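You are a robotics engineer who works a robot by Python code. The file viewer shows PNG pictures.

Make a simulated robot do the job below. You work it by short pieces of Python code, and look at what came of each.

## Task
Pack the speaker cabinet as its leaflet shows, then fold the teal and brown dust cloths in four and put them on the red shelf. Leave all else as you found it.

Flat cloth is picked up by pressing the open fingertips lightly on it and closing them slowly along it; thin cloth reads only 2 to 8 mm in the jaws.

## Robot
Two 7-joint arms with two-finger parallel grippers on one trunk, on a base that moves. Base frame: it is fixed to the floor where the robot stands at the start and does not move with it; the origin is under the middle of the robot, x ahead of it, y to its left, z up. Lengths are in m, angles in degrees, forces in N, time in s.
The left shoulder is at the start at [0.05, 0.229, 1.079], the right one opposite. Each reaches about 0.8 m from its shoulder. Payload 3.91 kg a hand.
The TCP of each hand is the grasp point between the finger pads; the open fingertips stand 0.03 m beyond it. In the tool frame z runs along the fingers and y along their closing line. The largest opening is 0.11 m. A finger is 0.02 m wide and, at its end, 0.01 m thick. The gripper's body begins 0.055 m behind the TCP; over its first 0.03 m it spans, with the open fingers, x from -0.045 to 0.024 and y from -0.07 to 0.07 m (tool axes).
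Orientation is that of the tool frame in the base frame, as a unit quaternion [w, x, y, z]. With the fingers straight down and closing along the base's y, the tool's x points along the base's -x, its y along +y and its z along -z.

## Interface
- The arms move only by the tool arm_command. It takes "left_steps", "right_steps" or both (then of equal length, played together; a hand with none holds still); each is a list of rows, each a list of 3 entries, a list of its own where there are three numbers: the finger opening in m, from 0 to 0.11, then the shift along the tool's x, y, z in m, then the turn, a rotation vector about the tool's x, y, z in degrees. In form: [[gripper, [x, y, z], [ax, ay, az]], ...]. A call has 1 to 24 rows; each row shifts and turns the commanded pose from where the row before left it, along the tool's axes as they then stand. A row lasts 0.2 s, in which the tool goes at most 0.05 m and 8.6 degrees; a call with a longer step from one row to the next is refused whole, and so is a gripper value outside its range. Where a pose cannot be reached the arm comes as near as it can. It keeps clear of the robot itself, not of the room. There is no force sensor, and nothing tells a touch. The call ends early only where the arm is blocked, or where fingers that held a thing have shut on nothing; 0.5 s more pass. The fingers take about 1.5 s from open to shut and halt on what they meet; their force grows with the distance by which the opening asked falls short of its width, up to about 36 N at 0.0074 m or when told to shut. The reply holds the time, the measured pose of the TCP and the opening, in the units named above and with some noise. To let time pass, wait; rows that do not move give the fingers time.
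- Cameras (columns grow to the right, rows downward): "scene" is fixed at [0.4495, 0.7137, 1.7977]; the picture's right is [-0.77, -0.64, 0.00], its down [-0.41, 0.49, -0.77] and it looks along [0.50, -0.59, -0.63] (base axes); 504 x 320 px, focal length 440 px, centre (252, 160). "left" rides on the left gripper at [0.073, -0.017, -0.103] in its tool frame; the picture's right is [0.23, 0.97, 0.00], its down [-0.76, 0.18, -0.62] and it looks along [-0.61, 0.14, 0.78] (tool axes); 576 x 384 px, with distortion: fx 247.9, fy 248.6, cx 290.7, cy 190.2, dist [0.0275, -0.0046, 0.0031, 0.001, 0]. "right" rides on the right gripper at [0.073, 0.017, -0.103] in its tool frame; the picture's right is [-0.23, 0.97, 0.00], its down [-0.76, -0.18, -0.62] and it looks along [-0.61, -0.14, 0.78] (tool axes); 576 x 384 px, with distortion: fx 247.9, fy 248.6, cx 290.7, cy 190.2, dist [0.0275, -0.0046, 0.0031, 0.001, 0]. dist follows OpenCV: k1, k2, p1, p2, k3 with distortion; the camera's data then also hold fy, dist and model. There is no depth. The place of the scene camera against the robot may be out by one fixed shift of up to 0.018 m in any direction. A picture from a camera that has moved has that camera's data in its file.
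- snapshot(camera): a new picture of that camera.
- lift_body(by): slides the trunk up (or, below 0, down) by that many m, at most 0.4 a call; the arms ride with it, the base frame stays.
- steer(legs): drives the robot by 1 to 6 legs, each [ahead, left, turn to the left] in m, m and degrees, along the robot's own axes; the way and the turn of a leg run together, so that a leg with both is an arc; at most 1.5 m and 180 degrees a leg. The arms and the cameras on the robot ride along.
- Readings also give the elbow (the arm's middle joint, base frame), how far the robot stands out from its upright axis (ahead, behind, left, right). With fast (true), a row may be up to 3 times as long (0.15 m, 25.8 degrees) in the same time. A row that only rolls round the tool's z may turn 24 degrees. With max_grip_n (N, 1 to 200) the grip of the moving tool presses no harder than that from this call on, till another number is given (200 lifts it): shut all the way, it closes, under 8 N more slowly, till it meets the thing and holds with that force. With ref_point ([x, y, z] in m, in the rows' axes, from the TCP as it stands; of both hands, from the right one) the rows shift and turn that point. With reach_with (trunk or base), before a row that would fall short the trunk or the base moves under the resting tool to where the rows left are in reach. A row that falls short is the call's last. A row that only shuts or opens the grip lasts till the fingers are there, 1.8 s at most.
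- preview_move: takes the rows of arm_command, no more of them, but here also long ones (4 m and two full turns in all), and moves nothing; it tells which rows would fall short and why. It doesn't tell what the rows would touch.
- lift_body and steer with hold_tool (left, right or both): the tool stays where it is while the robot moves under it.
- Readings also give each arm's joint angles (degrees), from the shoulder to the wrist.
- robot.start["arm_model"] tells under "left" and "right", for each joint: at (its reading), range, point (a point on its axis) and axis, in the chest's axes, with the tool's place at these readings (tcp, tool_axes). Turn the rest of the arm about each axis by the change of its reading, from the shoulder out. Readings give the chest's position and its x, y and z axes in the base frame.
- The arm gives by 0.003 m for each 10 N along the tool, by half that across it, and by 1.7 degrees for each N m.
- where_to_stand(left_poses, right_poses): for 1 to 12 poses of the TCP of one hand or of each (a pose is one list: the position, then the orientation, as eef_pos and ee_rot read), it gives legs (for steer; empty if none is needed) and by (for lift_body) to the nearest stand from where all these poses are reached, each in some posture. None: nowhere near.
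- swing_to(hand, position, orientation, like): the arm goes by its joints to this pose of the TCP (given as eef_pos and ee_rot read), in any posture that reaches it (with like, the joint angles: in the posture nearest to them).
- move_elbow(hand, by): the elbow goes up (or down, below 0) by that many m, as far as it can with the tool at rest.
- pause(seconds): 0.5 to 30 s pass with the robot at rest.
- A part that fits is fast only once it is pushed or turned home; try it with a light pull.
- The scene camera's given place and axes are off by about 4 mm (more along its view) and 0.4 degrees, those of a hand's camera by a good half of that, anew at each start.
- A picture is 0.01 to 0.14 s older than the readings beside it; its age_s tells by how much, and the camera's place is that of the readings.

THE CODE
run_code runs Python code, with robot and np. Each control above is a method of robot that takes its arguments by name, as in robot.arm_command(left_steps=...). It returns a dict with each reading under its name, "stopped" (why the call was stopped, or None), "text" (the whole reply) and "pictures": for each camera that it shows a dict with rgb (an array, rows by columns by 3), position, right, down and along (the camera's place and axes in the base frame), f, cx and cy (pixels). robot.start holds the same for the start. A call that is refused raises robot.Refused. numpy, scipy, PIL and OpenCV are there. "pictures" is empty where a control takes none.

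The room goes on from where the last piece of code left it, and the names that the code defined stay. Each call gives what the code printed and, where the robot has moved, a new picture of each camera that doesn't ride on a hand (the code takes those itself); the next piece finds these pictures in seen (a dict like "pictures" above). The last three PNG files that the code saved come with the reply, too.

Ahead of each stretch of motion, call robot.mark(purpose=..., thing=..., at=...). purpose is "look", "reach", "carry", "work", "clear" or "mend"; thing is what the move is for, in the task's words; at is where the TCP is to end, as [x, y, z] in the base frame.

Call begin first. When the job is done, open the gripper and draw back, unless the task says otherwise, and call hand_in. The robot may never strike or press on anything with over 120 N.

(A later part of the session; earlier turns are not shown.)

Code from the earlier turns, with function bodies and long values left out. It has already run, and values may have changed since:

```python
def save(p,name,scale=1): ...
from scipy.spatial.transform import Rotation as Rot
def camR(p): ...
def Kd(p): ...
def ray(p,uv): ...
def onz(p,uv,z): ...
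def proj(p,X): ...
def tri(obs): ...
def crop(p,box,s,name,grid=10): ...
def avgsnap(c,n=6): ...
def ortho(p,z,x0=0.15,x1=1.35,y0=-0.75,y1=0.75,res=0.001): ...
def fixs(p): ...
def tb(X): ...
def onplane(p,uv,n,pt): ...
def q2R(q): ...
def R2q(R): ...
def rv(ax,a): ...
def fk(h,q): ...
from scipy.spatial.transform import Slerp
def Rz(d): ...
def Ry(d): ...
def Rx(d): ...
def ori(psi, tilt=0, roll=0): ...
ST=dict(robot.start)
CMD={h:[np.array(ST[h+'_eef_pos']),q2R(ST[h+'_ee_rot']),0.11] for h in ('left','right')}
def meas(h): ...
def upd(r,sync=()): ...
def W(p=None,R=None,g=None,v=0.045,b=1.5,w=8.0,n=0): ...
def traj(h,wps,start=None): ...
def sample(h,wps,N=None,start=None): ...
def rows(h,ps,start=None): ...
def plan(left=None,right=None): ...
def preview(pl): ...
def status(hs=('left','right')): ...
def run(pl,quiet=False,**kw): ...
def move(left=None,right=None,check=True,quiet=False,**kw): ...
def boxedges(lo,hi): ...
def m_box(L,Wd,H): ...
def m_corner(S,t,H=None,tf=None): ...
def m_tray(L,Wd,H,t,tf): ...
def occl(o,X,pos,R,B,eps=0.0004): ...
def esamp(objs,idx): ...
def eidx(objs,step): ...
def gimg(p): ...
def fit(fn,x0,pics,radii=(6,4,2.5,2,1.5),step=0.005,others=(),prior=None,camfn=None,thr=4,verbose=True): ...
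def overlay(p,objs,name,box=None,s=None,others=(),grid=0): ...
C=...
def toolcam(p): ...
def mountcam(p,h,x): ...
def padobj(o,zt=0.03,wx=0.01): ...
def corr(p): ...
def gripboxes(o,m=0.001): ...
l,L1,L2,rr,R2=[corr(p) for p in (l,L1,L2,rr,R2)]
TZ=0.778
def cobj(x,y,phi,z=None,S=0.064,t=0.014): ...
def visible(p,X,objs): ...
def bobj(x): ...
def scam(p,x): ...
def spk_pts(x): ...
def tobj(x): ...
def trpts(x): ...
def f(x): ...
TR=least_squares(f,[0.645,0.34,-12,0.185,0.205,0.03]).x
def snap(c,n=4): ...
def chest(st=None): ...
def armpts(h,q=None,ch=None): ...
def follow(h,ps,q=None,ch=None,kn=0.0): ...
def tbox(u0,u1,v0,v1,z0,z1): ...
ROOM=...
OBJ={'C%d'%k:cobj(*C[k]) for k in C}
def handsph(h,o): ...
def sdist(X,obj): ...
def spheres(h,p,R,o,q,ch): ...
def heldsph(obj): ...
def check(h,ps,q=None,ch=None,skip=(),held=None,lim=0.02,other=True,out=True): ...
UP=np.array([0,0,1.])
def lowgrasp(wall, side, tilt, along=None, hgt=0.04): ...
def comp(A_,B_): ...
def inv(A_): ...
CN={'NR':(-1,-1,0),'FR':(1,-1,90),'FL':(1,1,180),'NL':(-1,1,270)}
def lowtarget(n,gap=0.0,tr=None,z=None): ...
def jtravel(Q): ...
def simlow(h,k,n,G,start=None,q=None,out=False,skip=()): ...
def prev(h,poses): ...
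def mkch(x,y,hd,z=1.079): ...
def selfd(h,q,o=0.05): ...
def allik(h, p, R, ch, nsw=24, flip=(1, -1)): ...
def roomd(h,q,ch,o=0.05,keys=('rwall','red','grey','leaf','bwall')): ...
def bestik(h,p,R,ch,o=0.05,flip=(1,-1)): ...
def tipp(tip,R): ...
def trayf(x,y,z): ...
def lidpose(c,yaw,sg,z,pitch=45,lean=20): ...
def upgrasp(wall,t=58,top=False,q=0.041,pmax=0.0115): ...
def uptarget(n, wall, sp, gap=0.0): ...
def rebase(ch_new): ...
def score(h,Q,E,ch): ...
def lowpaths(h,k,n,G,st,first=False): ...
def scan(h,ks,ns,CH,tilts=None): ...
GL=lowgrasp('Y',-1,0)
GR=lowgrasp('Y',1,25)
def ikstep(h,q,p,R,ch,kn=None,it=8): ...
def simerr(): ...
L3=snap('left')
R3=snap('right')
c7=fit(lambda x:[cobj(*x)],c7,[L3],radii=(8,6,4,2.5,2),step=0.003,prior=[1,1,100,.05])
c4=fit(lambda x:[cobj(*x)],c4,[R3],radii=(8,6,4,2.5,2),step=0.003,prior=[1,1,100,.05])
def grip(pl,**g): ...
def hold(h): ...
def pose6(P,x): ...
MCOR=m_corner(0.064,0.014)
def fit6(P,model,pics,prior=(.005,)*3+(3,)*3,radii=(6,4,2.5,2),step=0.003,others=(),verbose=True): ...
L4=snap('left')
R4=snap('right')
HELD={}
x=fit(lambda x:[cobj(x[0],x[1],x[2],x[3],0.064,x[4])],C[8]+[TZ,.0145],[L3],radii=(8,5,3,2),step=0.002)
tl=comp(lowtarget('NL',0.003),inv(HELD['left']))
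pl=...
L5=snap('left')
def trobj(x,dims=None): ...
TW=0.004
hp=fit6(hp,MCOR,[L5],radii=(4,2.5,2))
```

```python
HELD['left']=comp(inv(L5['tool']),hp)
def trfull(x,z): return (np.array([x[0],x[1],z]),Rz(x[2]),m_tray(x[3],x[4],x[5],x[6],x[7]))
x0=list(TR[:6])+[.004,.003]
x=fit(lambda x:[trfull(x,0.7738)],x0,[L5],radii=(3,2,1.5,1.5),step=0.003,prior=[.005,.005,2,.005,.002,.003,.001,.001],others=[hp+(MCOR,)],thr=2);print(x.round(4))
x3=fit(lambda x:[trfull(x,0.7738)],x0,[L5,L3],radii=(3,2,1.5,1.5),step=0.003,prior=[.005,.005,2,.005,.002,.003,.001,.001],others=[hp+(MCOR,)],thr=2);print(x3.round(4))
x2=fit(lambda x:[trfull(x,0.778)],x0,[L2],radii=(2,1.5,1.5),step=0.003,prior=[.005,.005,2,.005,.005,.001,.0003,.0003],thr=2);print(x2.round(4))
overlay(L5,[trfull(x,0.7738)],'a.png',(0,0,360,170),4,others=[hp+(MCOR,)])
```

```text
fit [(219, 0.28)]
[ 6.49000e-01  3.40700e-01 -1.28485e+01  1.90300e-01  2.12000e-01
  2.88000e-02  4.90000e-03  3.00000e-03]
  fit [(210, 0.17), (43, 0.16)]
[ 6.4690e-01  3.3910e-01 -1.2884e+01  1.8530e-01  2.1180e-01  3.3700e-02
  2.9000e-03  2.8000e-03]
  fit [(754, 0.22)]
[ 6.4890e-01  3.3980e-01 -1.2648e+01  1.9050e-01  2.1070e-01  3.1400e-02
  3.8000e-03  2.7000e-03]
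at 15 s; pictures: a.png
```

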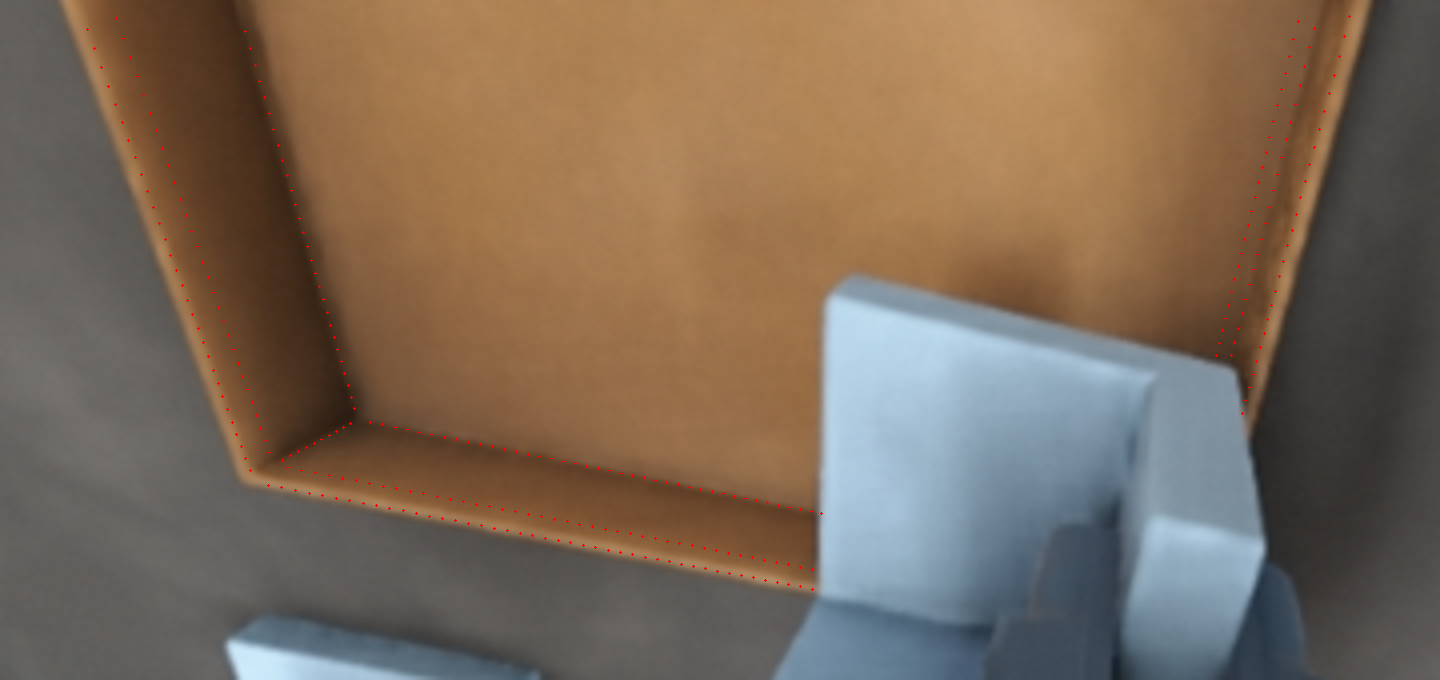

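```python
def m_tray2(L,Wd,H,t,tf):
    B,E=m_tray(L,Wd,H,t,tf);keep=[i for i,(a,b) in enumerate(E) if (i<12 and a[2]>H-1e-6 and b[2]>H-1e-6) or (i>=12 and a[2]<tf+1e-6)]
    return B,E[keep]
def trfull(x,z): return (np.array([x[0],x[1],z]),Rz(x[2]),m_tray2(*x[3:8]))
x0=[0.6485,0.340,-12.7,0.1905,0.211,0.0315,0.003,0.003]
x=fit(lambda x:[trfull(x,0.7738)],x0,[L5],radii=(3,2,1.5,1.5),step=0.003,prior=[.005,.005,2,.005,.001,.003,.001,.001],others=[hp+(MCOR,)],thr=2);print(x.round(4))
x3=fit(lambda x:[trfull(x,0.7738)],x0,[L5,L3],radii=(3,2,1.5,1.5),step=0.003,prior=[.005,.005,2,.005,.001,.003,.001,.001],others=[hp+(MCOR,)],thr=2);print(x3.round(4))
x2=fit(lambda x:[trfull(x,0.778)],x0,[L2],radii=(2,1.5,1.5),step=0.003,prior=[.005,.005,2,.005,.005,.001,.0003,.0003],thr=2);print(x2.round(4))
overlay(L5,[trfull(x,0.7738)],'a.png',(0,0,360,170),4,others=[hp+(MCOR,)]);overlay(L3,[trfull(x,0.7738)],'b.png',(200,0,450,100),5)
```

```text
fit [(171, 0.13)]
[ 6.4720e-01  3.3970e-01 -1.2786e+01  1.9080e-01  2.1100e-01  3.3100e-02
  3.3000e-03  2.8000e-03]
  fit [(171, 0.13), (29, 0.06)]
[ 6.47100e-01  3.39600e-01 -1.27787e+01  1.90600e-01  2.11000e-01
  3.34000e-02  3.10000e-03  2.90000e-03]
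  fit [(446, 0.18)]
[ 6.49000e-01  3.39400e-01 -1.26973e+01  1.89500e-01  2.10200e-01
  3.32000e-02  3.50000e-03  2.90000e-03]
at 15 s; pictures: a.png, b.png
```

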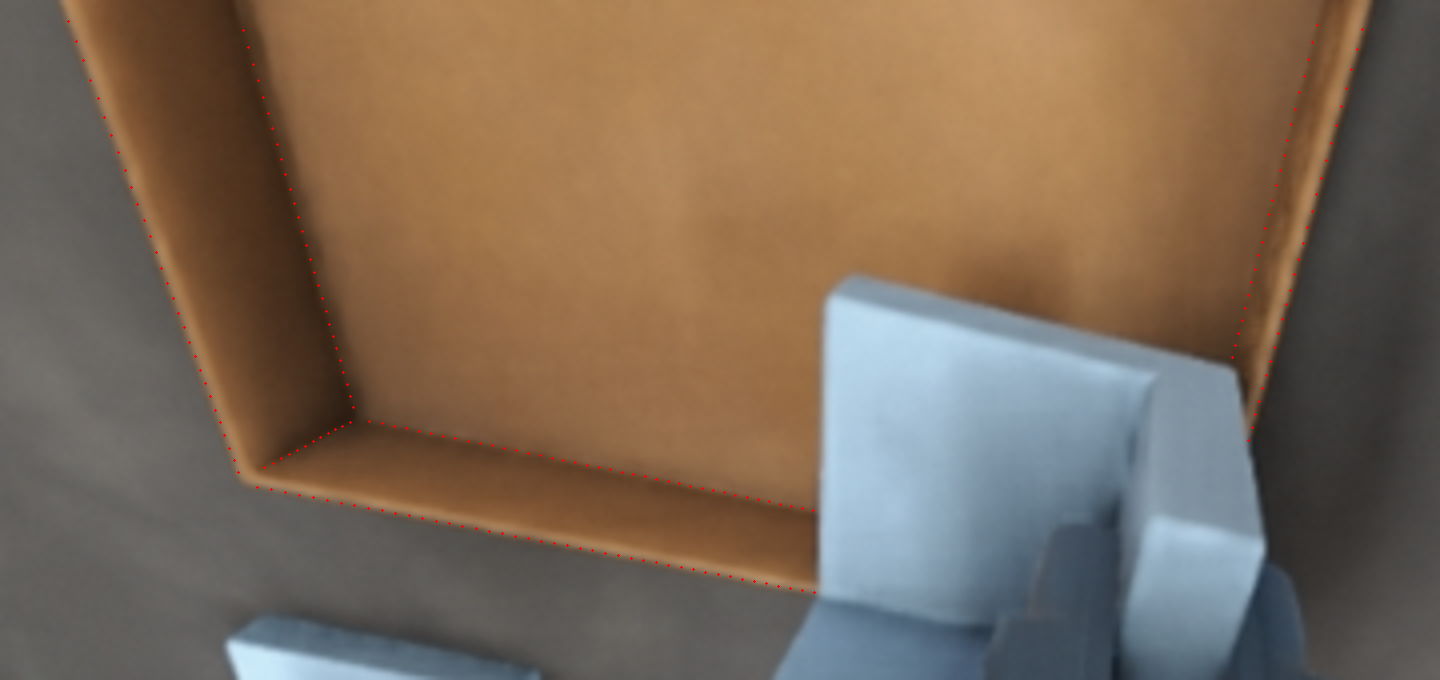

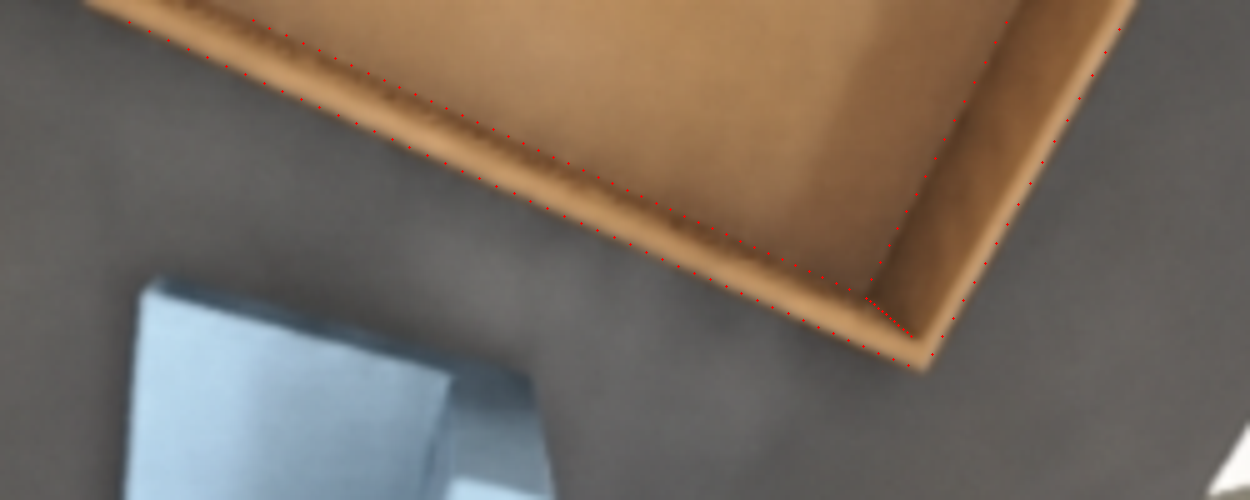

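```python
TD=[0.190,0.210,0.033,0.003,0.003]
TR=np.r_[x3[:3],TD]
def tobj(x,z=None): return (np.array([x[0],x[1],TZ if z is None else z]),Rz(x[2]),m_tray2(*TD))
def lowtarget(n,gap=0.0,tr=None,z=None):
    tr=TR if tr is None else tr;sx,sy,a=CN[n]
    return np.array([tr[0],tr[1],(TZ if z is None else z)+0.003])+Rz(tr[2])@[sx*(TD[0]/2-0.003-gap),sy*(TD[1]/2-0.003-gap),0],Rz(tr[2]+a)
def cleanheld(H,G):
    # orientation from the grasp itself, position of the piece's middle from the picture
    Rn=inv(G)[1];c=np.array([.025,.025,.035]);return H[0]+H[1]@c-Rn@c,Rn
def placelow(h,n,G,z,tr=None,extra=0.0005):
    H=cleanheld(HELD[h],G)
    a=comp(lowtarget(n,0.003,tr,z),inv(H));b=comp(lowtarget(n,-extra,tr,z),inv(H))
    pl=plan(**{h:[W(a[0]+0.034*UP,a[1],v=0.02,b=0.3),W(a[0]+0.003*UP,v=0.018,b=0.3),W(b[0]+0.0003*UP,n=1.2)]})
    pl[h]+=[pl[h][-1]];return grip(pl,**{h:0.036})
OBJ['tray']=tobj(TR)
pl=placelow('left','NL',GL,0.7736)
run(pl)
L6=snap('left')
P=fit6(lowtarget('NL',0,z=0.7736),MCOR,[L6])
t6=fit(lambda x:[tobj(x,x[3])],np.r_[TR[:3],0.7738],[L6],radii=(4,3,2,1.5),prior=[.005,.005,2,.002],others=[P+(MCOR,)],thr=2);print(t6.round(4),TR[:3])
print('piece in tray',comp(inv(lowtarget('NL',0,t6,t6[3])),P)[0].round(4))
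overlay(L6,[tobj(t6,t6[3]),P+(MCOR,)],'a.png',(0,0,420,260),3)
```

```text
left p [0.578  0.4192 0.8478] err mm [-0.4  0.3  0.5] deg [-0.3 -0.1 -0. ] open 0.036 q [111.8, 76.3, -123.6, 138.7, -96.0, 77.8, -35.1] elb [0.448, 0.6827, 1.102]
  t 16.9 base [0.2584, 0.1735, -6.2] chest [0.2551, 0.1748, 1.0792] out [0.41, 0.3, 0.59, 0.53]
  fit [(202, 0.3)]
   d [ 0.6 -0.3  1.9] [0.3 0.3 0.2]
  fit [(81, 0.17)]
[  0.6464   0.3404 -12.9727   0.7741] [  0.64711883   0.33958876 -12.77872427]
piece in tray [0.0012 0.0012 0.0014]
at 17 s; pictures: scene, a.png
```

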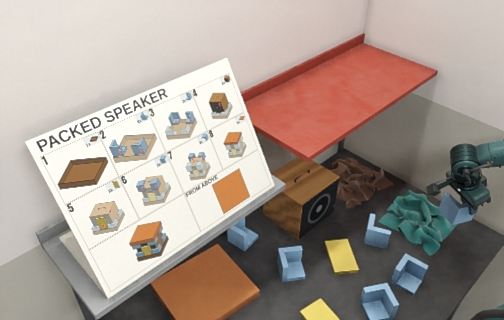

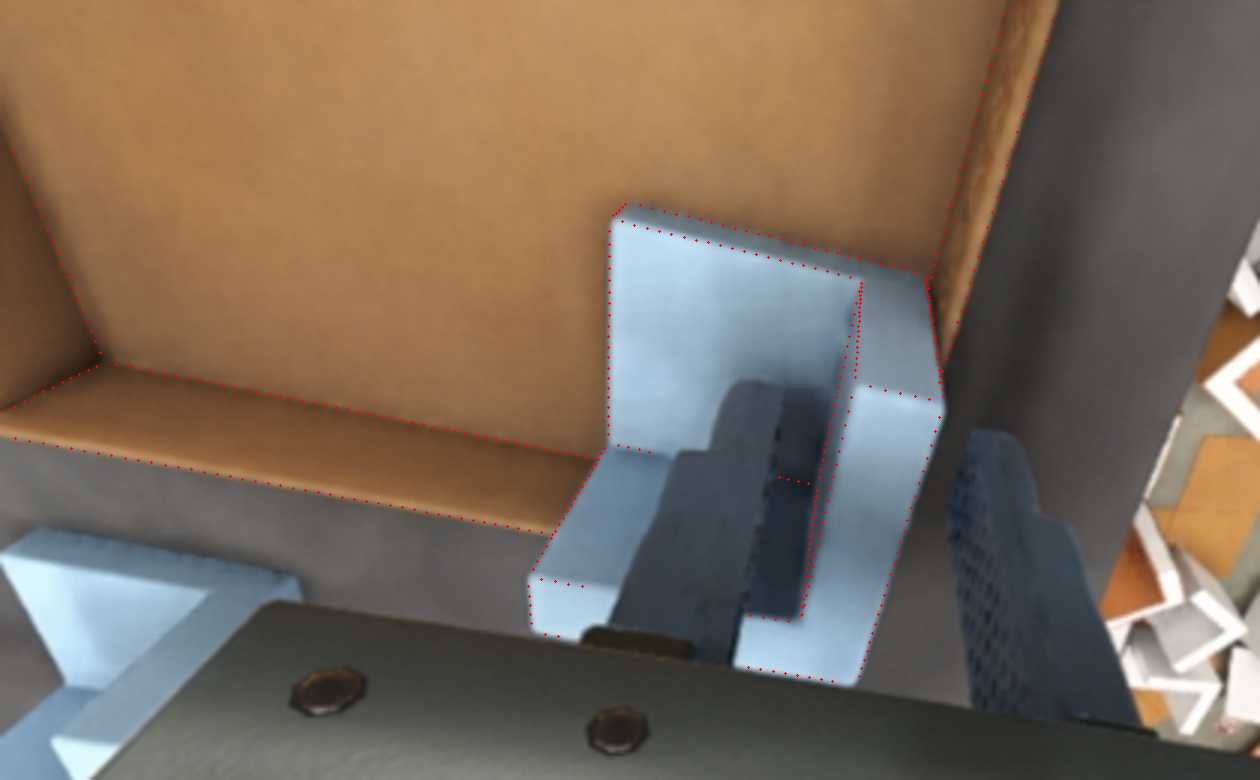

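```python
TR[:3]=t6[:3];OBJ['tray']=tobj(TR);OBJ['NL']=lowtarget('NL')+(MCOR,)
def jpath(h,q0,q1,ch,n=25,g=0.014):
    Q=np.linspace(q0,q1,n);return Q,[armpts(h,q,ch)[:2]+(g,) for q in Q]
def jcheck(h,Q,ps,ch,held=None,skip=()):
    out={};HX=None if held is None else heldsph(held)
    for q,(p,R,g) in zip(Q,ps):
        X,r,N=spheres(h,p,R,g,q,ch)
        if HX is not None: X=np.vstack([X,HX@R.T+p]);r=np.r_[r,np.zeros(len(HX))]
        for k,ob in {**ROOM,**OBJ}.items():
            if k not in skip: out[k]=min(out.get(k,9),(sdist(X,ob)-r).min())
        out['self']=min(out.get('self',9),selfd(h,q))
    return {k:round(float(v),3) for k,v in out.items() if v<0.05}
bx,by,_=ST['chest position']
for hd in(12,18):
  CH=mkch(bx,by,hd)
  t=comp(lowtarget('NR',0.003),inv(HELD['right']));tp=t[0]+0.07*UP
  for m,q in allik('right',tp,t[1],CH,24):
    if m<8 or q[5]<0: continue
    Q,ps=jpath('right',np.array(ST['right_joint angles']),q,CH);X=np.array([p for p,_,_ in ps])
    print(hd,round(m),q.round(0),jcheck('right',Q,ps,CH,HELD['right']+(MCOR,)),'z',X[:,2].min().round(2),X[:,2].max().round(2),'len',np.linalg.norm(np.diff(X,axis=0),axis=1).sum().round(2))
print(X[::3].round(2))
```

```text
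12 13 [ 140.  -10. -119.  118.  -75.   59.  -42.] {'table': 0.035, 'rwall': 0.05, 'C1': 0.029, 'C2': 0.041, 'C3': -0.006, 'tray': 0.04, 'padA': 0.024, 'self': 0.043} z 0.89 0.97 len 0.66
12 19 [ 128.   -4. -113.  118.  -83.   72.  -40.] {'table': 0.021, 'C1': 0.019, 'C2': 0.035, 'C3': -0.007, 'tray': 0.04, 'padA': 0.009, 'padB': 0.038} z 0.88 0.96 len 0.59
12 23 [ 116.   -0. -105.  118.  -91.   85.  -39.] {'table': 0.004, 'C1': 0.004, 'C2': 0.025, 'C3': -0.006, 'tray': 0.027, 'padA': -0.0, 'padB': 0.016} z 0.86 0.96 len 0.56
12 17 [104.   2. -97. 118. -98.  98. -40.] {'table': -0.013, 'C1': -0.004, 'C2': 0.016, 'C3': -0.006, 'tray': 0.01, 'padA': -0.002, 'padB': 0.001} z 0.85 0.96 len 0.57
18 9 [ 151.  -14. -128.  122.  -65.   46.  -44.] {'table': 0.046, 'C1': 0.043, 'C3': 0.007, 'tray': 0.036, 'padA': 0.034, 'self': 0.032} z 0.9 0.99 len 0.72
18 17 [ 140.   -6. -122.  122.  -75.   59.  -38.] {'table': 0.034, 'C1': 0.035, 'C3': 0.004, 'tray': 0.038, 'padA': 0.022, 'padB': 0.044} z 0.89 0.96 len 0.63
18 22 [ 129.   -0. -115.  122.  -83.   72.  -35.] {'table': 0.02, 'C1': 0.024, 'C3': -0.006, 'tray': 0.034, 'padA': 0.009, 'padB': 0.024} z 0.88 0.96 len 0.56
18 22 [ 117.    5. -107.  122.  -90.   85.  -35.] {'table': 0.006, 'C1': 0.01, 'C2': 0.047, 'C3': -0.006, 'tray': 0.016, 'padA': -0.004, 'padB': 0.005} z 0.86 0.96 len 0.52
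18 16 [104.   7. -98. 122. -97.  99. -35.] {'table': -0.011, 'C1': -0.0, 'C2': 0.038, 'C3': -0.007, 'tray': 0.005, 'padA': -0.005, 'padB': -0.006} z 0.85 0.96 len 0.53
[[ 0.7  -0.14  0.96]
 [ 0.68 -0.16  0.93]
 [ 0.67 -0.13  0.89]
 [ 0.67 -0.06  0.86]
 [ 0.66  0.03  0.85]
 [ 0.65  0.12  0.87]
 [ 0.62  0.2   0.89]
 [ 0.59  0.24  0.91]
 [ 0.57  0.26  0.92]]
at 17 s; pictures: none, as the robot has not moved
```

```python
pl=plan(left=[W(CMD['left'][0]+0.05*UP,v=0.035),W([0.62,0.44,1.02])],right=[W([0.49,-0.25,1.03])])
check('left',pl['left']);check('right',pl['right'],held=HELD['right']+(MCOR,));print(preview(pl))
robot.mark(purpose='carry',thing='lower front right foam corner',at=t[0].round(3).tolist())
run(pl)
r=robot.steer(legs=[[0,0,21]]);print(r['stopped']);upd(r,('left','right'));status()
CH=chest();tp=t[0]+0.15*UP
for m,q in allik('right',tp,t[1],CH,24):
    if m<5 or q[5]<0: continue
    Q,ps=jpath('right',np.array(ST['right_joint angles']),q,CH);X=np.array([p for p,_,_ in ps])
    print(round(m),q.round(0),jcheck('right',Q,ps,CH,HELD['right']+(MCOR,)),'z',X[:,2].min().round(2),X[:,2].max().round(2),'len',np.linalg.norm(np.diff(X,axis=0),axis=1).sum().round(2))
```

```text
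left n 5 ikerr 0.0000 margin [ 39.  70.  26.   5.  74.  14. 127.] qend [ 131.   73. -109.  124.  -68.  101.  -45.] {('NL', 'finger'): (0.0117, 0)}
  right n 5 ikerr 0.0000 margin [ 57.  17. 141.  17.  91.  19. 140.] qend [  3. 128.   6. 127. -67.  96. -30.] {}
every row is in reach
  left p [0.6201 0.4407 1.02  ] err mm [0.1 0.7 0. ] deg [-0.2 -0.1 -0. ] open 0.036 q [131.5, 73.1, -108.7, 124.1, -68.4, 100.8, -45.5] elb [0.4451, 0.6781, 1.1461]
  right p [ 0.4896 -0.2495  1.0297] err mm [-0.4  0.5 -0.3] deg [ 0.   0.1 -0.1] open 0.014 q [3.2, 132.9, 3.1, 127.5, -64.4, 91.4, -32.1] elb [0.2639, -0.2839, 1.2909]
  t 18.5 base [0.2584, 0.1735, -6.2] chest [0.2552, 0.1748, 1.0791] out [0.39, 0.3, 0.59, 0.53]
None
  left p [0.5034 0.5516 1.0201] err mm [0. 0. 0.] deg [0. 0. 0.] open 0.036 q [131.5, 73.1, -108.7, 124.1, -68.5, 100.8, -45.5] elb [0.257, 0.7119, 1.146]
  right p [ 0.6238 -0.1403  1.0296] err mm [0. 0. 0.] deg [0. 0. 0.] open 0.014 q [3.2, 132.9, 3.0, 127.5, -64.5, 91.4, -32.1] elb [0.4251, -0.252, 1.2908]
  t 20.1 base [0.2558, 0.1741, 14.4] chest [0.2551, 0.1746, 1.0791] out [0.39, 0.3, 0.59, 0.53]
11 [ 159.   -7. -122.  117.  -52.   55.  -61.] {'self': 0.037} z 0.99 1.06 len 0.59
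22 [ 148.   -1. -114.  117.  -64.   66.  -53.] {} z 0.98 1.04 len 0.54
26 [ 136.    3. -106.  117.  -73.   78.  -48.] {} z 0.97 1.03 len 0.5
24 [123.   6. -97. 117. -80.  91. -45.] {} z 0.96 1.03 len 0.49
11 [111.   6. -87. 117. -88. 104. -43.] {'C1': 0.034, 'C2': 0.044} z 0.94 1.03 len 0.5
at 20 s; pictures: scene
```

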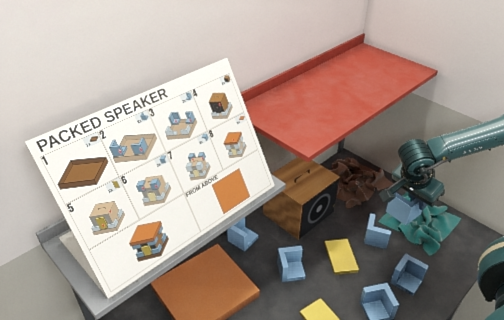

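```python
def swing(h,p,R,like):
    r=robot.swing_to(hand=h,position=np.array(p).tolist(),orientation=[float(v) for v in R2q(R)],like=[float(v) for v in like]);upd(r)
    if r['stopped']: print('STOPPED',r['stopped']);upd(r,(h,))
    else: CMD[h][0]=np.array(p,float);CMD[h][1]=R
    status((h,))
tp=t[0]+0.12*UP
swing('right',tp,t[1],[134,2,-108,118,-77,76,-45])
R5=snap('right');hp=fit6(comp(R5['tool'],HELD['right']),MCOR,[R5],radii=(4,2.5,2))
overlay(R5,[tobj(TR),hp+(MCOR,),OBJ['NL']],'a.png',(0,0,576,280),2)
```

```text
Traceback (most recent call last):
  File "code43", line 8, in <module>
    swing('right',tp,t[1],[134,2,-108,118,-77,76,-45])
    ~~~~~^^^^^^^^^^^^^^^^^^^^^^^^^^^^^^^^^^^^^^^^^^^^^
  File "code43", line 3, in swing
    r=robot.swing_to(hand=h,position=np.array(p).tolist(),orientation=[float(v) for v in R2q(R)],like=[float(v) for v in like]);upd(r)
Refused: it found no way there; nothing moved
at 20 s; pictures: scene
```

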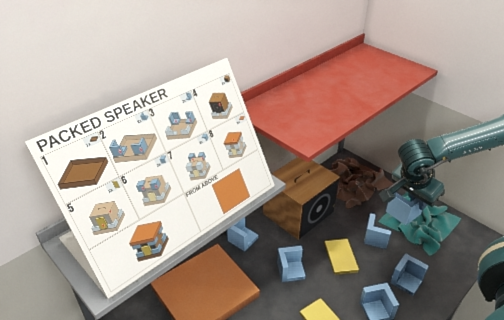

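```python
for dz in(0,0.05,0.12,0.18):
    print(dz,prev('right',[(t[0]+dz*UP,t[1])]))
    print(robot.where_to_stand(right_poses=[list(t[0]+dz*UP)+R2q(t[1])])['text'])
Q,ps=jpath('right',np.array(ST['right_joint angles']),np.array([134,2,-108,118,-77,76,-45]),CH,9);print(np.array([p for p,_,_ in ps]).round(2))
```

```text
0 right hand would fall short: row 1 (row 1: joint 1, 2 at its end (1 is at the shoulder); short by 0.194 m and 38.0 degrees; another posture of the arm reaches the last pose; with reach_with the robot looks for a place from which the rows are in reach)
legs: []
by: 0.0
0.05 right hand would fall short: row 1 (row 1: joint 1, 2 at its end (1 is at the shoulder); short by 0.18 m and 37.0 degrees; another posture of the arm reaches the last pose; with reach_with the robot looks for a place from which the rows are in reach)
legs: []
by: 0.0
0.12 right hand would fall short: row 1 (row 1: joint 1, 2 at its end (1 is at the shoulder); short by 0.168 m and 36.0 degrees; another posture of the arm reaches the last pose; with reach_with the robot looks for a place from which the rows are in reach)
legs: []
by: 0.0
0.18 right hand would fall short: row 1 (row 1: joint 2 at its end (1 is at the shoulder); short by 0.163 m and 35.0 degrees; another posture of the arm reaches the last pose; with reach_with the robot looks for a place from which the rows are in reach)
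legs: []
by: 0.0
[[ 0.62 -0.14  1.03]
 [ 0.63 -0.14  1.  ]
 [ 0.65 -0.1   0.97]
 [ 0.66 -0.02  0.96]
 [ 0.66  0.07  0.98]
 [ 0.64  0.16  1.  ]
 [ 0.6   0.23  1.01]
 [ 0.57  0.26  1.  ]
 [ 0.58  0.27  0.98]]
at 20 s; pictures: scene
```

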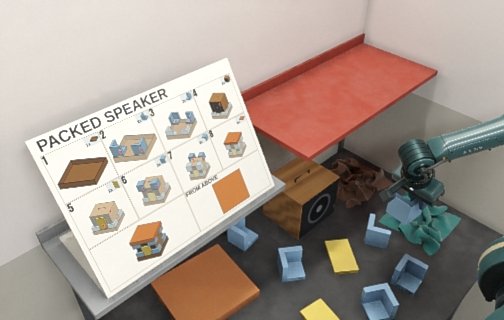

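```python
q0=np.array(ST['right_joint angles']);q1=q0+0.68*(np.array([134,2,-108,114,-75,78,-45])-q0)
p1,R1,_=armpts('right',q1);print(q1.round(0),p1.round(3),R1[:,2].round(2))
Q,ps=jpath('right',q0,q1,CH);print(jcheck('right',Q,ps,CH,HELD['right']+(MCOR,)),min(p[2] for p,_,_ in ps))
try: swing('right',p1,R1,q1)
except robot.Refused as e: print(e)
```

```text
[ 92.  44. -72. 118. -72.  82. -41.] [0.63  0.192 1.007] [-0.14  0.4  -0.91]
{} 0.962368281760604
it found no way there; nothing moved
at 20 s; pictures: scene
```

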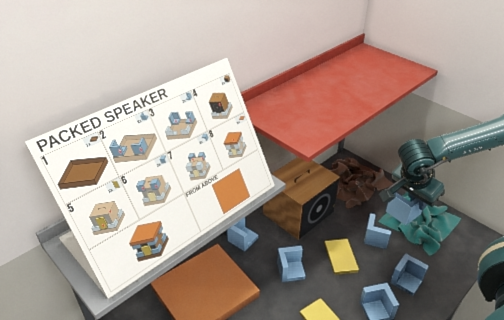

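```python
done=False
for dz in(0.075,0.06):
    tp=t[0]+dz*UP
    sols=[q for m,q in allik('right',tp,t[1],CH,36) if m>12 and q[5]>0]
    for q in sorted(sols,key=lambda q:abs(q[0]-135)):
        Q,ps=jpath('right',q0,q,CH);c=jcheck('right',Q,ps,CH,HELD['right']+(MCOR,));zm=min(p[2] for p,_,_ in ps)
        print(dz,q.round(0),c,round(zm,3))
        if min(c.values(),default=1)<0.025: continue
        try: swing('right',tp,t[1],q);done=True;break
        except robot.Refused as e: print(e)
    if done: break
```

```text
0.075 [ 133.   -4. -116.  120.  -80.   68.  -39.] {'C1': 0.038, 'tray': 0.045} 0.925
it found no way there; nothing moved
0.075 [ 140.   -8. -120.  120.  -74.   59.  -41.] {'tray': 0.045, 'self': 0.046} 0.925
it found no way there; nothing moved
0.075 [ 125.   -1. -111.  120.  -85.   76.  -38.] {'C1': 0.025, 'C2': 0.042, 'tray': 0.045} 0.925
it found no way there; nothing moved
0.075 [ 117.    2. -105.  120.  -90.   85.  -38.] {'C1': 0.013, 'C2': 0.034, 'C3': 0.044, 'tray': 0.045} 0.923
0.075 [ 108.    4. -100.  120.  -95.   94.  -38.] {'C1': 0.003, 'C2': 0.024, 'C3': 0.037, 'tray': 0.044, 'padA': 0.048, 'padB': 0.049} 0.911
0.075 [ 100.    5.  -94.  120. -100.  103.  -39.] {'table': 0.041, 'C1': -0.004, 'C2': 0.016, 'C3': 0.029, 'tray': 0.031, 'padA': 0.034, 'padB': 0.034} 0.899
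0.06 [ 139.  -10. -121.  120.  -77.   58.  -39.] {'C1': 0.045, 'tray': 0.03, 'self': 0.044} 0.91
it found no way there; nothing moved
0.06 [ 131.   -5. -117.  120.  -82.   67.  -37.] {'C1': 0.031, 'C2': 0.046, 'tray': 0.03} 0.91
it found no way there; nothing moved
0.06 [ 123.   -2. -112.  120.  -87.   75.  -36.] {'C1': 0.018, 'C2': 0.038, 'C3': 0.047, 'tray': 0.03} 0.91
0.06 [ 115.    1. -107.  120.  -92.   84.  -36.] {'C1': 0.005, 'C2': 0.03, 'C3': 0.041, 'tray': 0.03} 0.91
0.06 [ 107.    3. -102.  120.  -97.   93.  -37.] {'table': 0.047, 'C1': -0.002, 'C2': 0.021, 'C3': 0.034, 'tray': 0.029, 'padA': 0.041, 'padB': 0.039} 0.902
0.06 [  99.    4.  -96.  120. -102.  102.  -38.] {'table': 0.031, 'C1': -0.005, 'C2': 0.013, 'C3': 0.025, 'tray': 0.019, 'padA': 0.027, 'padB': 0.024} 0.889
at 20 s; pictures: scene
```

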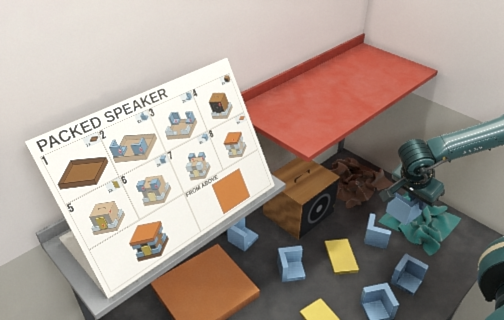

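```python
tp=t[0]+0.10*UP
sols=[q for m,q in allik('right',tp,t[1],CH,36) if m>12 and q[5]>0];qg=min(sols,key=lambda q:abs(q[0]-130))
for nm,qs in(('lin',[q0,qg]),('via',[q0,np.array([10,85,-5,125,-85,100,-35]),qg]),('via2',[q0,np.array([45,80,-40,122,-72,92,-38]),qg])):
    Q=np.vstack([np.linspace(a,b,max(2,int(np.abs(b-a).max()/7)))[1:] for a,b in zip(qs[:-1],qs[1:])]);ps=[armpts('right',q)[:2]+(0.,) for q in Q]
    Qs,E=follow('right',ps);print(nm,len(Q),E.max().round(3),Qs[-1].round(0),jcheck('right',Qs,ps,CH,HELD['right']+(MCOR,)),preview({'right':ps})[:200])
    print(Qs[::3].round(0))
```

```text
lin 17 0.0 [105.   5. -92. 119. -95. 102. -40.] {'C1': 0.038, 'C2': 0.049} every row is in reach
[[ 11. 122.  -2. 127. -67.  93. -31.]
 [ 23. 108. -18. 126. -65.  82. -37.]
 [ 34.  68. -16. 124. -78.  98. -32.]
 [ 57.  45. -38. 123. -83. 100. -34.]
 [ 78.  26. -60. 121. -88. 101. -36.]
 [ 98.  10. -84. 120. -93. 102. -39.]]
via 20 0.102 [-65. 146.  80. 136. -95.  77. -49.] {'table': 0.035, 'C1': 0.0, 'C2': 0.021, 'C3': 0.018, 'padA': 0.024, 'padB': 0.048} every row is in reach
[[  5. 124.   1. 127. -68.  93. -33.]
 [  3. 110.  -6. 126. -73.  82. -38.]
 [-25. 108.  16. 124. -67.  67. -43.]
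 [-44. 124.  37. 123. -53.  49. -55.]
 [-50. 142.  54. 122. -50.  46. -57.]
 [-65. 146.  81. 127. -73.  62. -44.]
 [-65. 146.  81. 135. -88.  71. -48.]]
via2 16 0.0 [105.   5. -92. 119. -95. 102. -40.] {'table': 0.049, 'C1': 0.003, 'C2': 0.015, 'C3': 0.039, 'padA': 0.049} every row is in reach
[[ 10. 122.  -3. 127. -67.  94. -32.]
 [ 17. 105. -16. 124. -65.  84. -39.]
 [ 36.  63. -24. 122. -79. 102. -35.]
 [ 61.  41. -47. 121. -84. 101. -37.]
 [ 83.  21. -69. 120. -89. 101. -38.]
 [105.   5. -92. 119. -95. 102. -40.]]
at 20 s; pictures: scene
```

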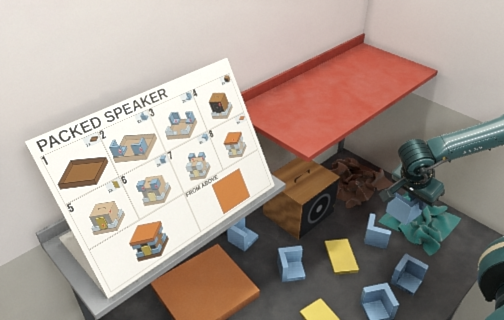

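```python
def resample(h,ps,start=None,v=0.045,w=8.0):
    ps=[tuple(start or CMD[h])]+list(ps);T=[0]
    for a,b in zip(ps[:-1],ps[1:]): T.append(T[-1]+max(np.linalg.norm(b[0]-a[0])/v,np.degrees(Rot.from_matrix(a[1].T@b[1]).magnitude())/w,1e-4))
    T=np.array(T);N=int(np.ceil(T[-1]));X=np.array([p[0] for p in ps]);sl=Slerp(T,Rot.from_matrix(np.array([p[1] for p in ps])))
    return [(np.array([np.interp(t,T,X[:,k]) for k in range(3)]),sl(t).as_matrix(),ps[min(np.searchsorted(T,t),len(ps)-1)][2]) for t in np.minimum(np.arange(1,N+1)/N*T[-1],T[-1])]
CMD['right'][2]=0.0
Q=np.linspace(q0,qg,18)[1:];ps=[armpts('right',q)[:2]+(0.,) for q in Q];ps[-1]=(tp,t[1],0.)
mx=max(max(np.linalg.norm(r_[1])/0.05,np.linalg.norm(r_[2])/8.6) for r_ in rows('right',ps));print(mx)
if mx>0.99: ps=resample('right',ps,v=0.036,w=6.5)
Qs,E=follow('right',ps);print(len(ps),E.max().round(3),Qs[-1].round(0),jcheck('right',Qs,ps,CH,HELD['right']+(MCOR,)));tx=preview({'right':ps});print(tx)
if 'every' in tx and E.max()<0.002:
    run({'right':ps})
    R5=snap('right');hp=fit6(comp(R5['tool'],HELD['right']),MCOR,[R5],radii=(4,2.5,2))
    overlay(R5,[tobj(TR),hp+(MCOR,),OBJ['NL']],'a.png',(0,0,576,280),2)
```

```text
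1.3929869860073134
24 0.0 [108.   5. -94. 119. -93.  99. -40.] {'C1': 0.038, 'C2': 0.049}
every row is in reach
  right p [0.5702 0.264  0.9504] err mm [-0.1 -0.2  0.6] deg [-0.  -0.1 -0. ] open 0.014 q [109.6, 4.8, -95.5, 119.4, -92.0, 97.2, -39.8] elb [0.646, 0.0331, 1.181]
  t 25.8 base [0.2558, 0.1741, 14.4] chest [0.2552, 0.1749, 1.0782] out [0.41, 0.3, 0.59, 0.3]
  fit [(113, 0.27)]
   d [-0.1  0.1 -0.2] [ 0.1 -0.  -0. ]
at 26 s; pictures: scene, a.png
```

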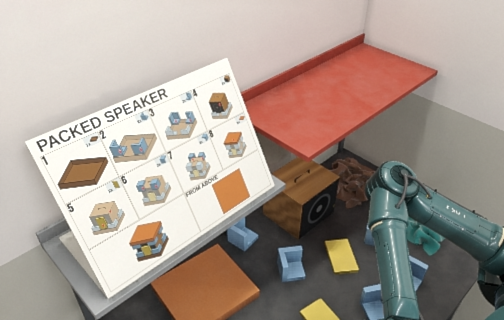

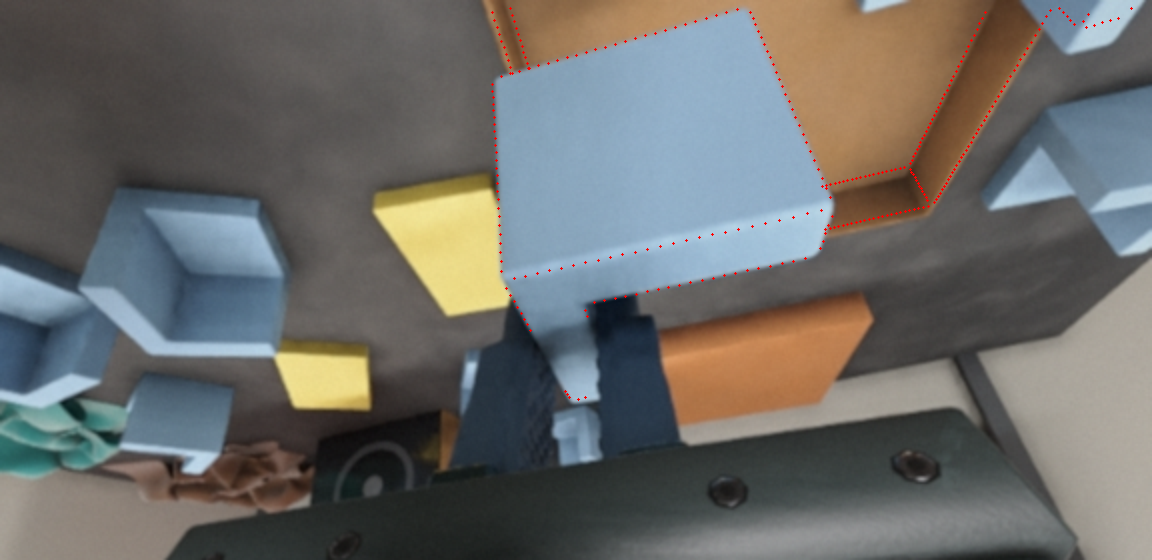

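```python
HELD['right']=comp(inv(R5['tool']),hp)
c1=fit(lambda x:[cobj(*x)],C[1]+[TZ],[R5],radii=(8,6,4,2.5,2),step=0.003,prior=[1,1,100,.05]);print(c1.round(4),np.round(C[1],4))
t7=fit(lambda x:[tobj(x,x[3]),lowtarget('NL',0.0005,x,x[3])+(MCOR,)],np.r_[TR[:3],0.777],[R5],radii=(5,4,3,2,1.5),step=0.003,prior=[.01,.01,2,.005],others=[hp+(MCOR,)],thr=2);print(t7.round(4),TR[:3])
t8=fit(lambda x:[tobj(x,x[3])],t7,[R5],radii=(3,2,1.5),step=0.003,prior=[.01,.01,2,.005],others=[hp+(MCOR,),OBJ['NL']],thr=2);print(t8.round(4))
overlay(R5,[tobj(t8,t8[3]),lowtarget('NL',0.0005,t8,t8[3])+(MCOR,)],'a.png',(220,0,576,140),4,others=[hp+(MCOR,)])
L7=snap('left');overlay(L7,[tobj(TR),OBJ['NL'],cobj(*C[8])],'b.png',(0,0,576,280),2)
```

```text
fit [(256, 0.34)]
[ 6.02000e-01 -1.03000e-02  5.20755e+01  7.77800e-01] [ 6.02000e-01 -9.90000e-03  5.28243e+01]
  fit [(138, 0.18)]
[  0.6495   0.3385 -13.1593   0.7816] [  0.64638507   0.34042129 -12.97271567]
  fit [(132, 0.17)]
[  0.6492   0.3385 -13.2217   0.7817]
at 26 s; pictures: a.png, b.png
```

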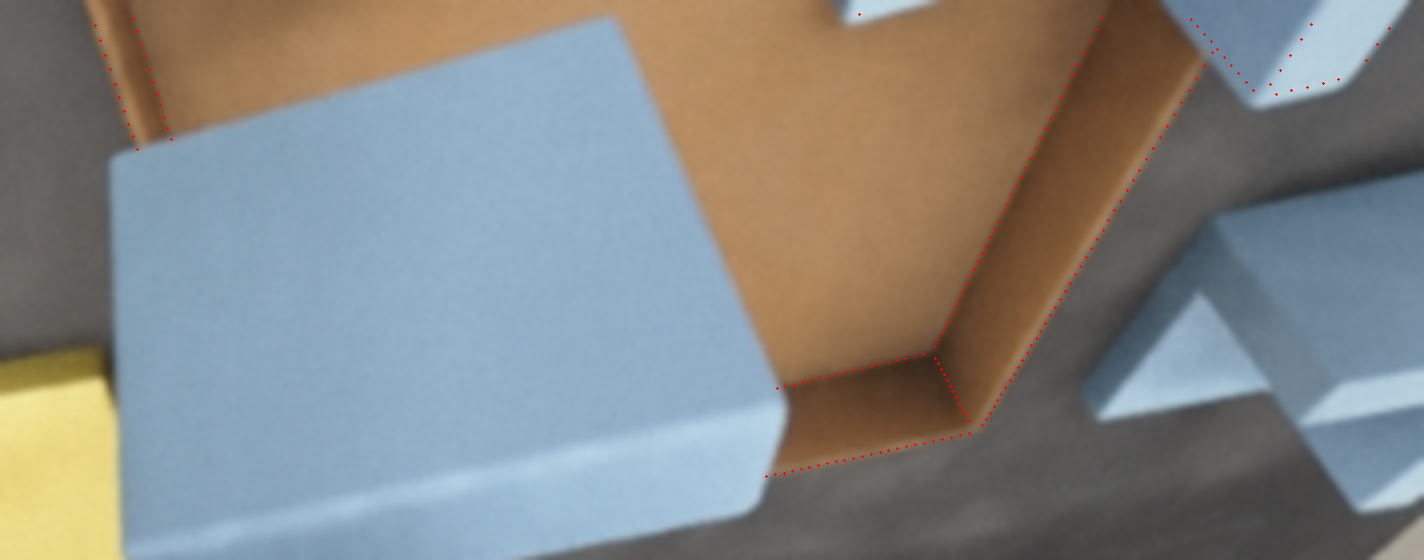

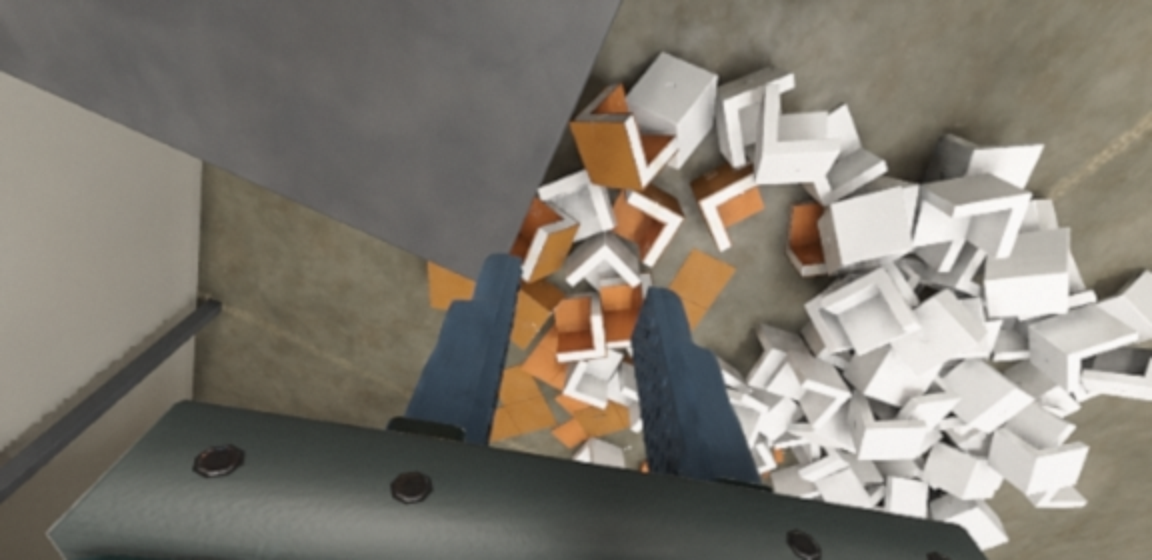

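```python
H=cleanheld(HELD['right'],GR);tt=np.r_[0.651,0.3385,-13.1]
a=comp(lowtarget('NR',0.004,tt,0.779),inv(H))
move(right=[W(a[0]+0.037*UP,a[1],v=0.03)])
R6=snap('right');hp=fit6(comp(R6['tool'],HELD['right']),MCOR,[R6],radii=(3,2))
t8=fit(lambda x:[tobj(x,x[3]),lowtarget('NL',0.0005,x,x[3])+(MCOR,)],t7,[R6],radii=(6,4,3,2,1.5),step=0.003,prior=[.01,.01,2,.005],others=[hp+(MCOR,)],thr=2);print(t8.round(4))
overlay(R6,[tobj(t8,t8[3]),lowtarget('NL',0.0005,t8,t8[3])+(MCOR,)],'a.png',(200,0,576,170),4,others=[hp+(MCOR,)])
```

```text
right p [0.5763 0.263  0.888 ] err mm [-0.4 -0.4 -0.1] deg [ 0.  -0.4  0.1] open 0.014 q [103.4, 3.8, -103.2, 119.0, -99.9, 92.7, -37.8] elb [0.6549, 0.04, 1.1458]
  t 26.7 base [0.2558, 0.1741, 14.4] chest [0.2551, 0.175, 1.0783] out [0.42, 0.3, 0.59, 0.3]
  fit [(113, 0.24)]
   d [-0.  -0.  -0.1] [ 0. -0. -0.]
  fit [(246, 0.35)]
[  0.6505   0.338  -13.0101   0.7807]
at 27 s; pictures: scene, a.png
```

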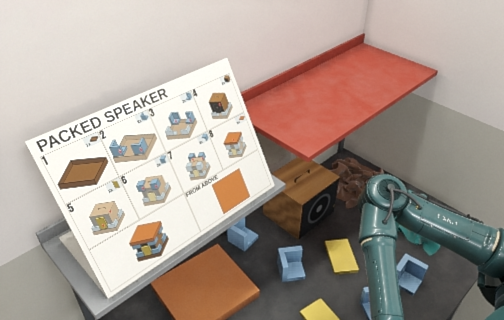

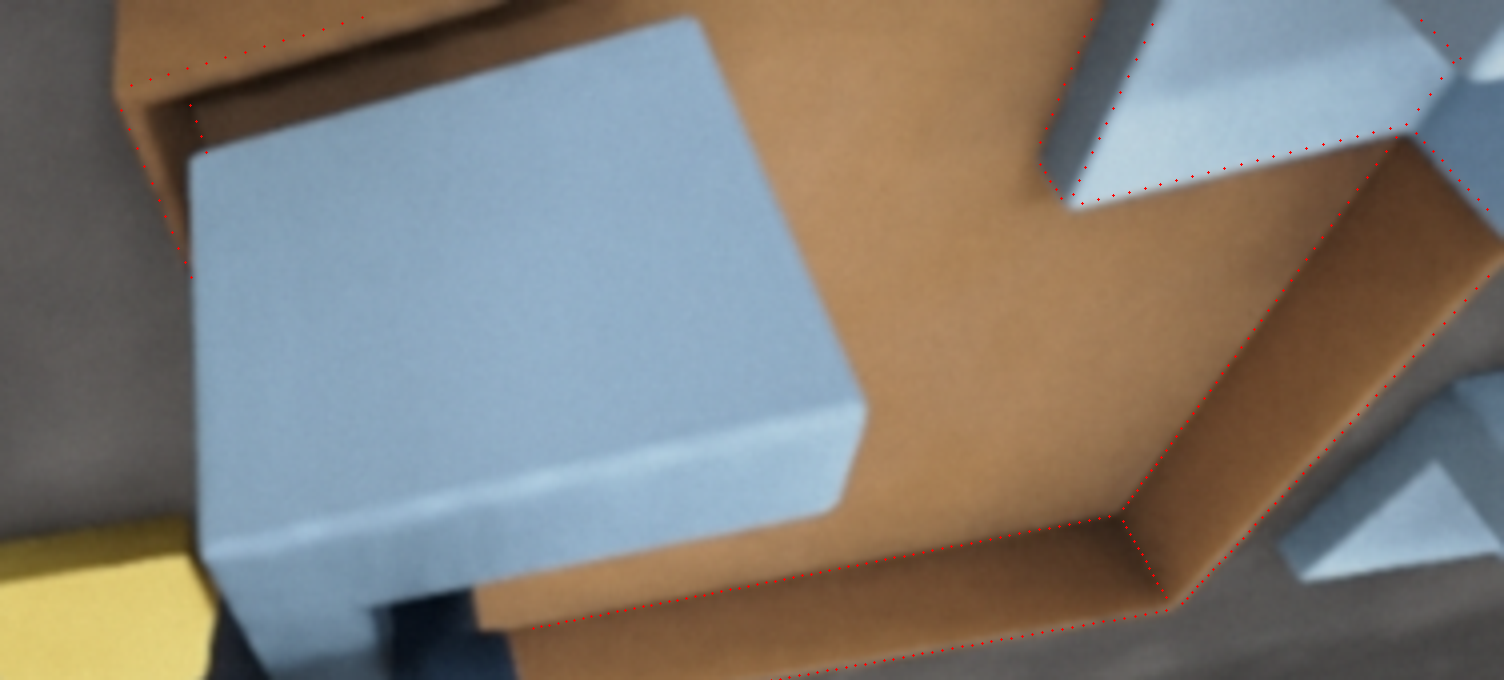

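```python
HELD['right']=comp(inv(R6['tool']),hp);TR[:3]=t8[:3]
run(placelow('right','NR',GR,0.780,extra=0.0008))
R7=snap('right')
P=fit6(lowtarget('NR',0,z=0.7807),MCOR,[R7])
t9=fit(lambda x:[tobj(x,x[3])],t8,[R7],radii=(4,3,2,1.5),prior=[.005,.005,2,.002],others=[P+(MCOR,),OBJ['NL']],thr=2);print(t9.round(4),TR[:3])
print('piece in tray',comp(inv(lowtarget('NR',0,t9,t9[3])),P)[0].round(4))
overlay(R7,[tobj(t9,t9[3]),P+(MCOR,),lowtarget('NL',0.0005,t9,t9[3])+(MCOR,)],'a.png',(150,0,576,230),3)
TR[:3]=t9[:3];OBJ['tray']=tobj(TR);OBJ['NL']=lowtarget('NL')+(MCOR,);OBJ['NR']=lowtarget('NR')+(MCOR,)
```

```text
right p [0.5702 0.2596 0.8528] err mm [-0.5  0.4  0.4] deg [-0.3  0.  -0.1] open 0.036 q [99.9, 2.5, -107.5, 119.1, -104.1, 90.8, -35.1] elb [0.657, 0.0481, 1.126]
  t 28.2 base [0.2558, 0.1741, 14.4] chest [0.2551, 0.175, 1.0783] out [0.42, 0.3, 0.59, 0.3]
  fit [(119, 0.34)]
   d [-2.4 -0.1 -0. ] [-0.2  1.3 -0.3]
  fit [(134, 0.4)]
[  0.6516   0.339  -13.4693   0.779 ] [  0.65054946   0.33799988 -13.01010187]
piece in tray [-0.0023 -0.0026  0.0016]
at 28 s; pictures: scene, a.png
```

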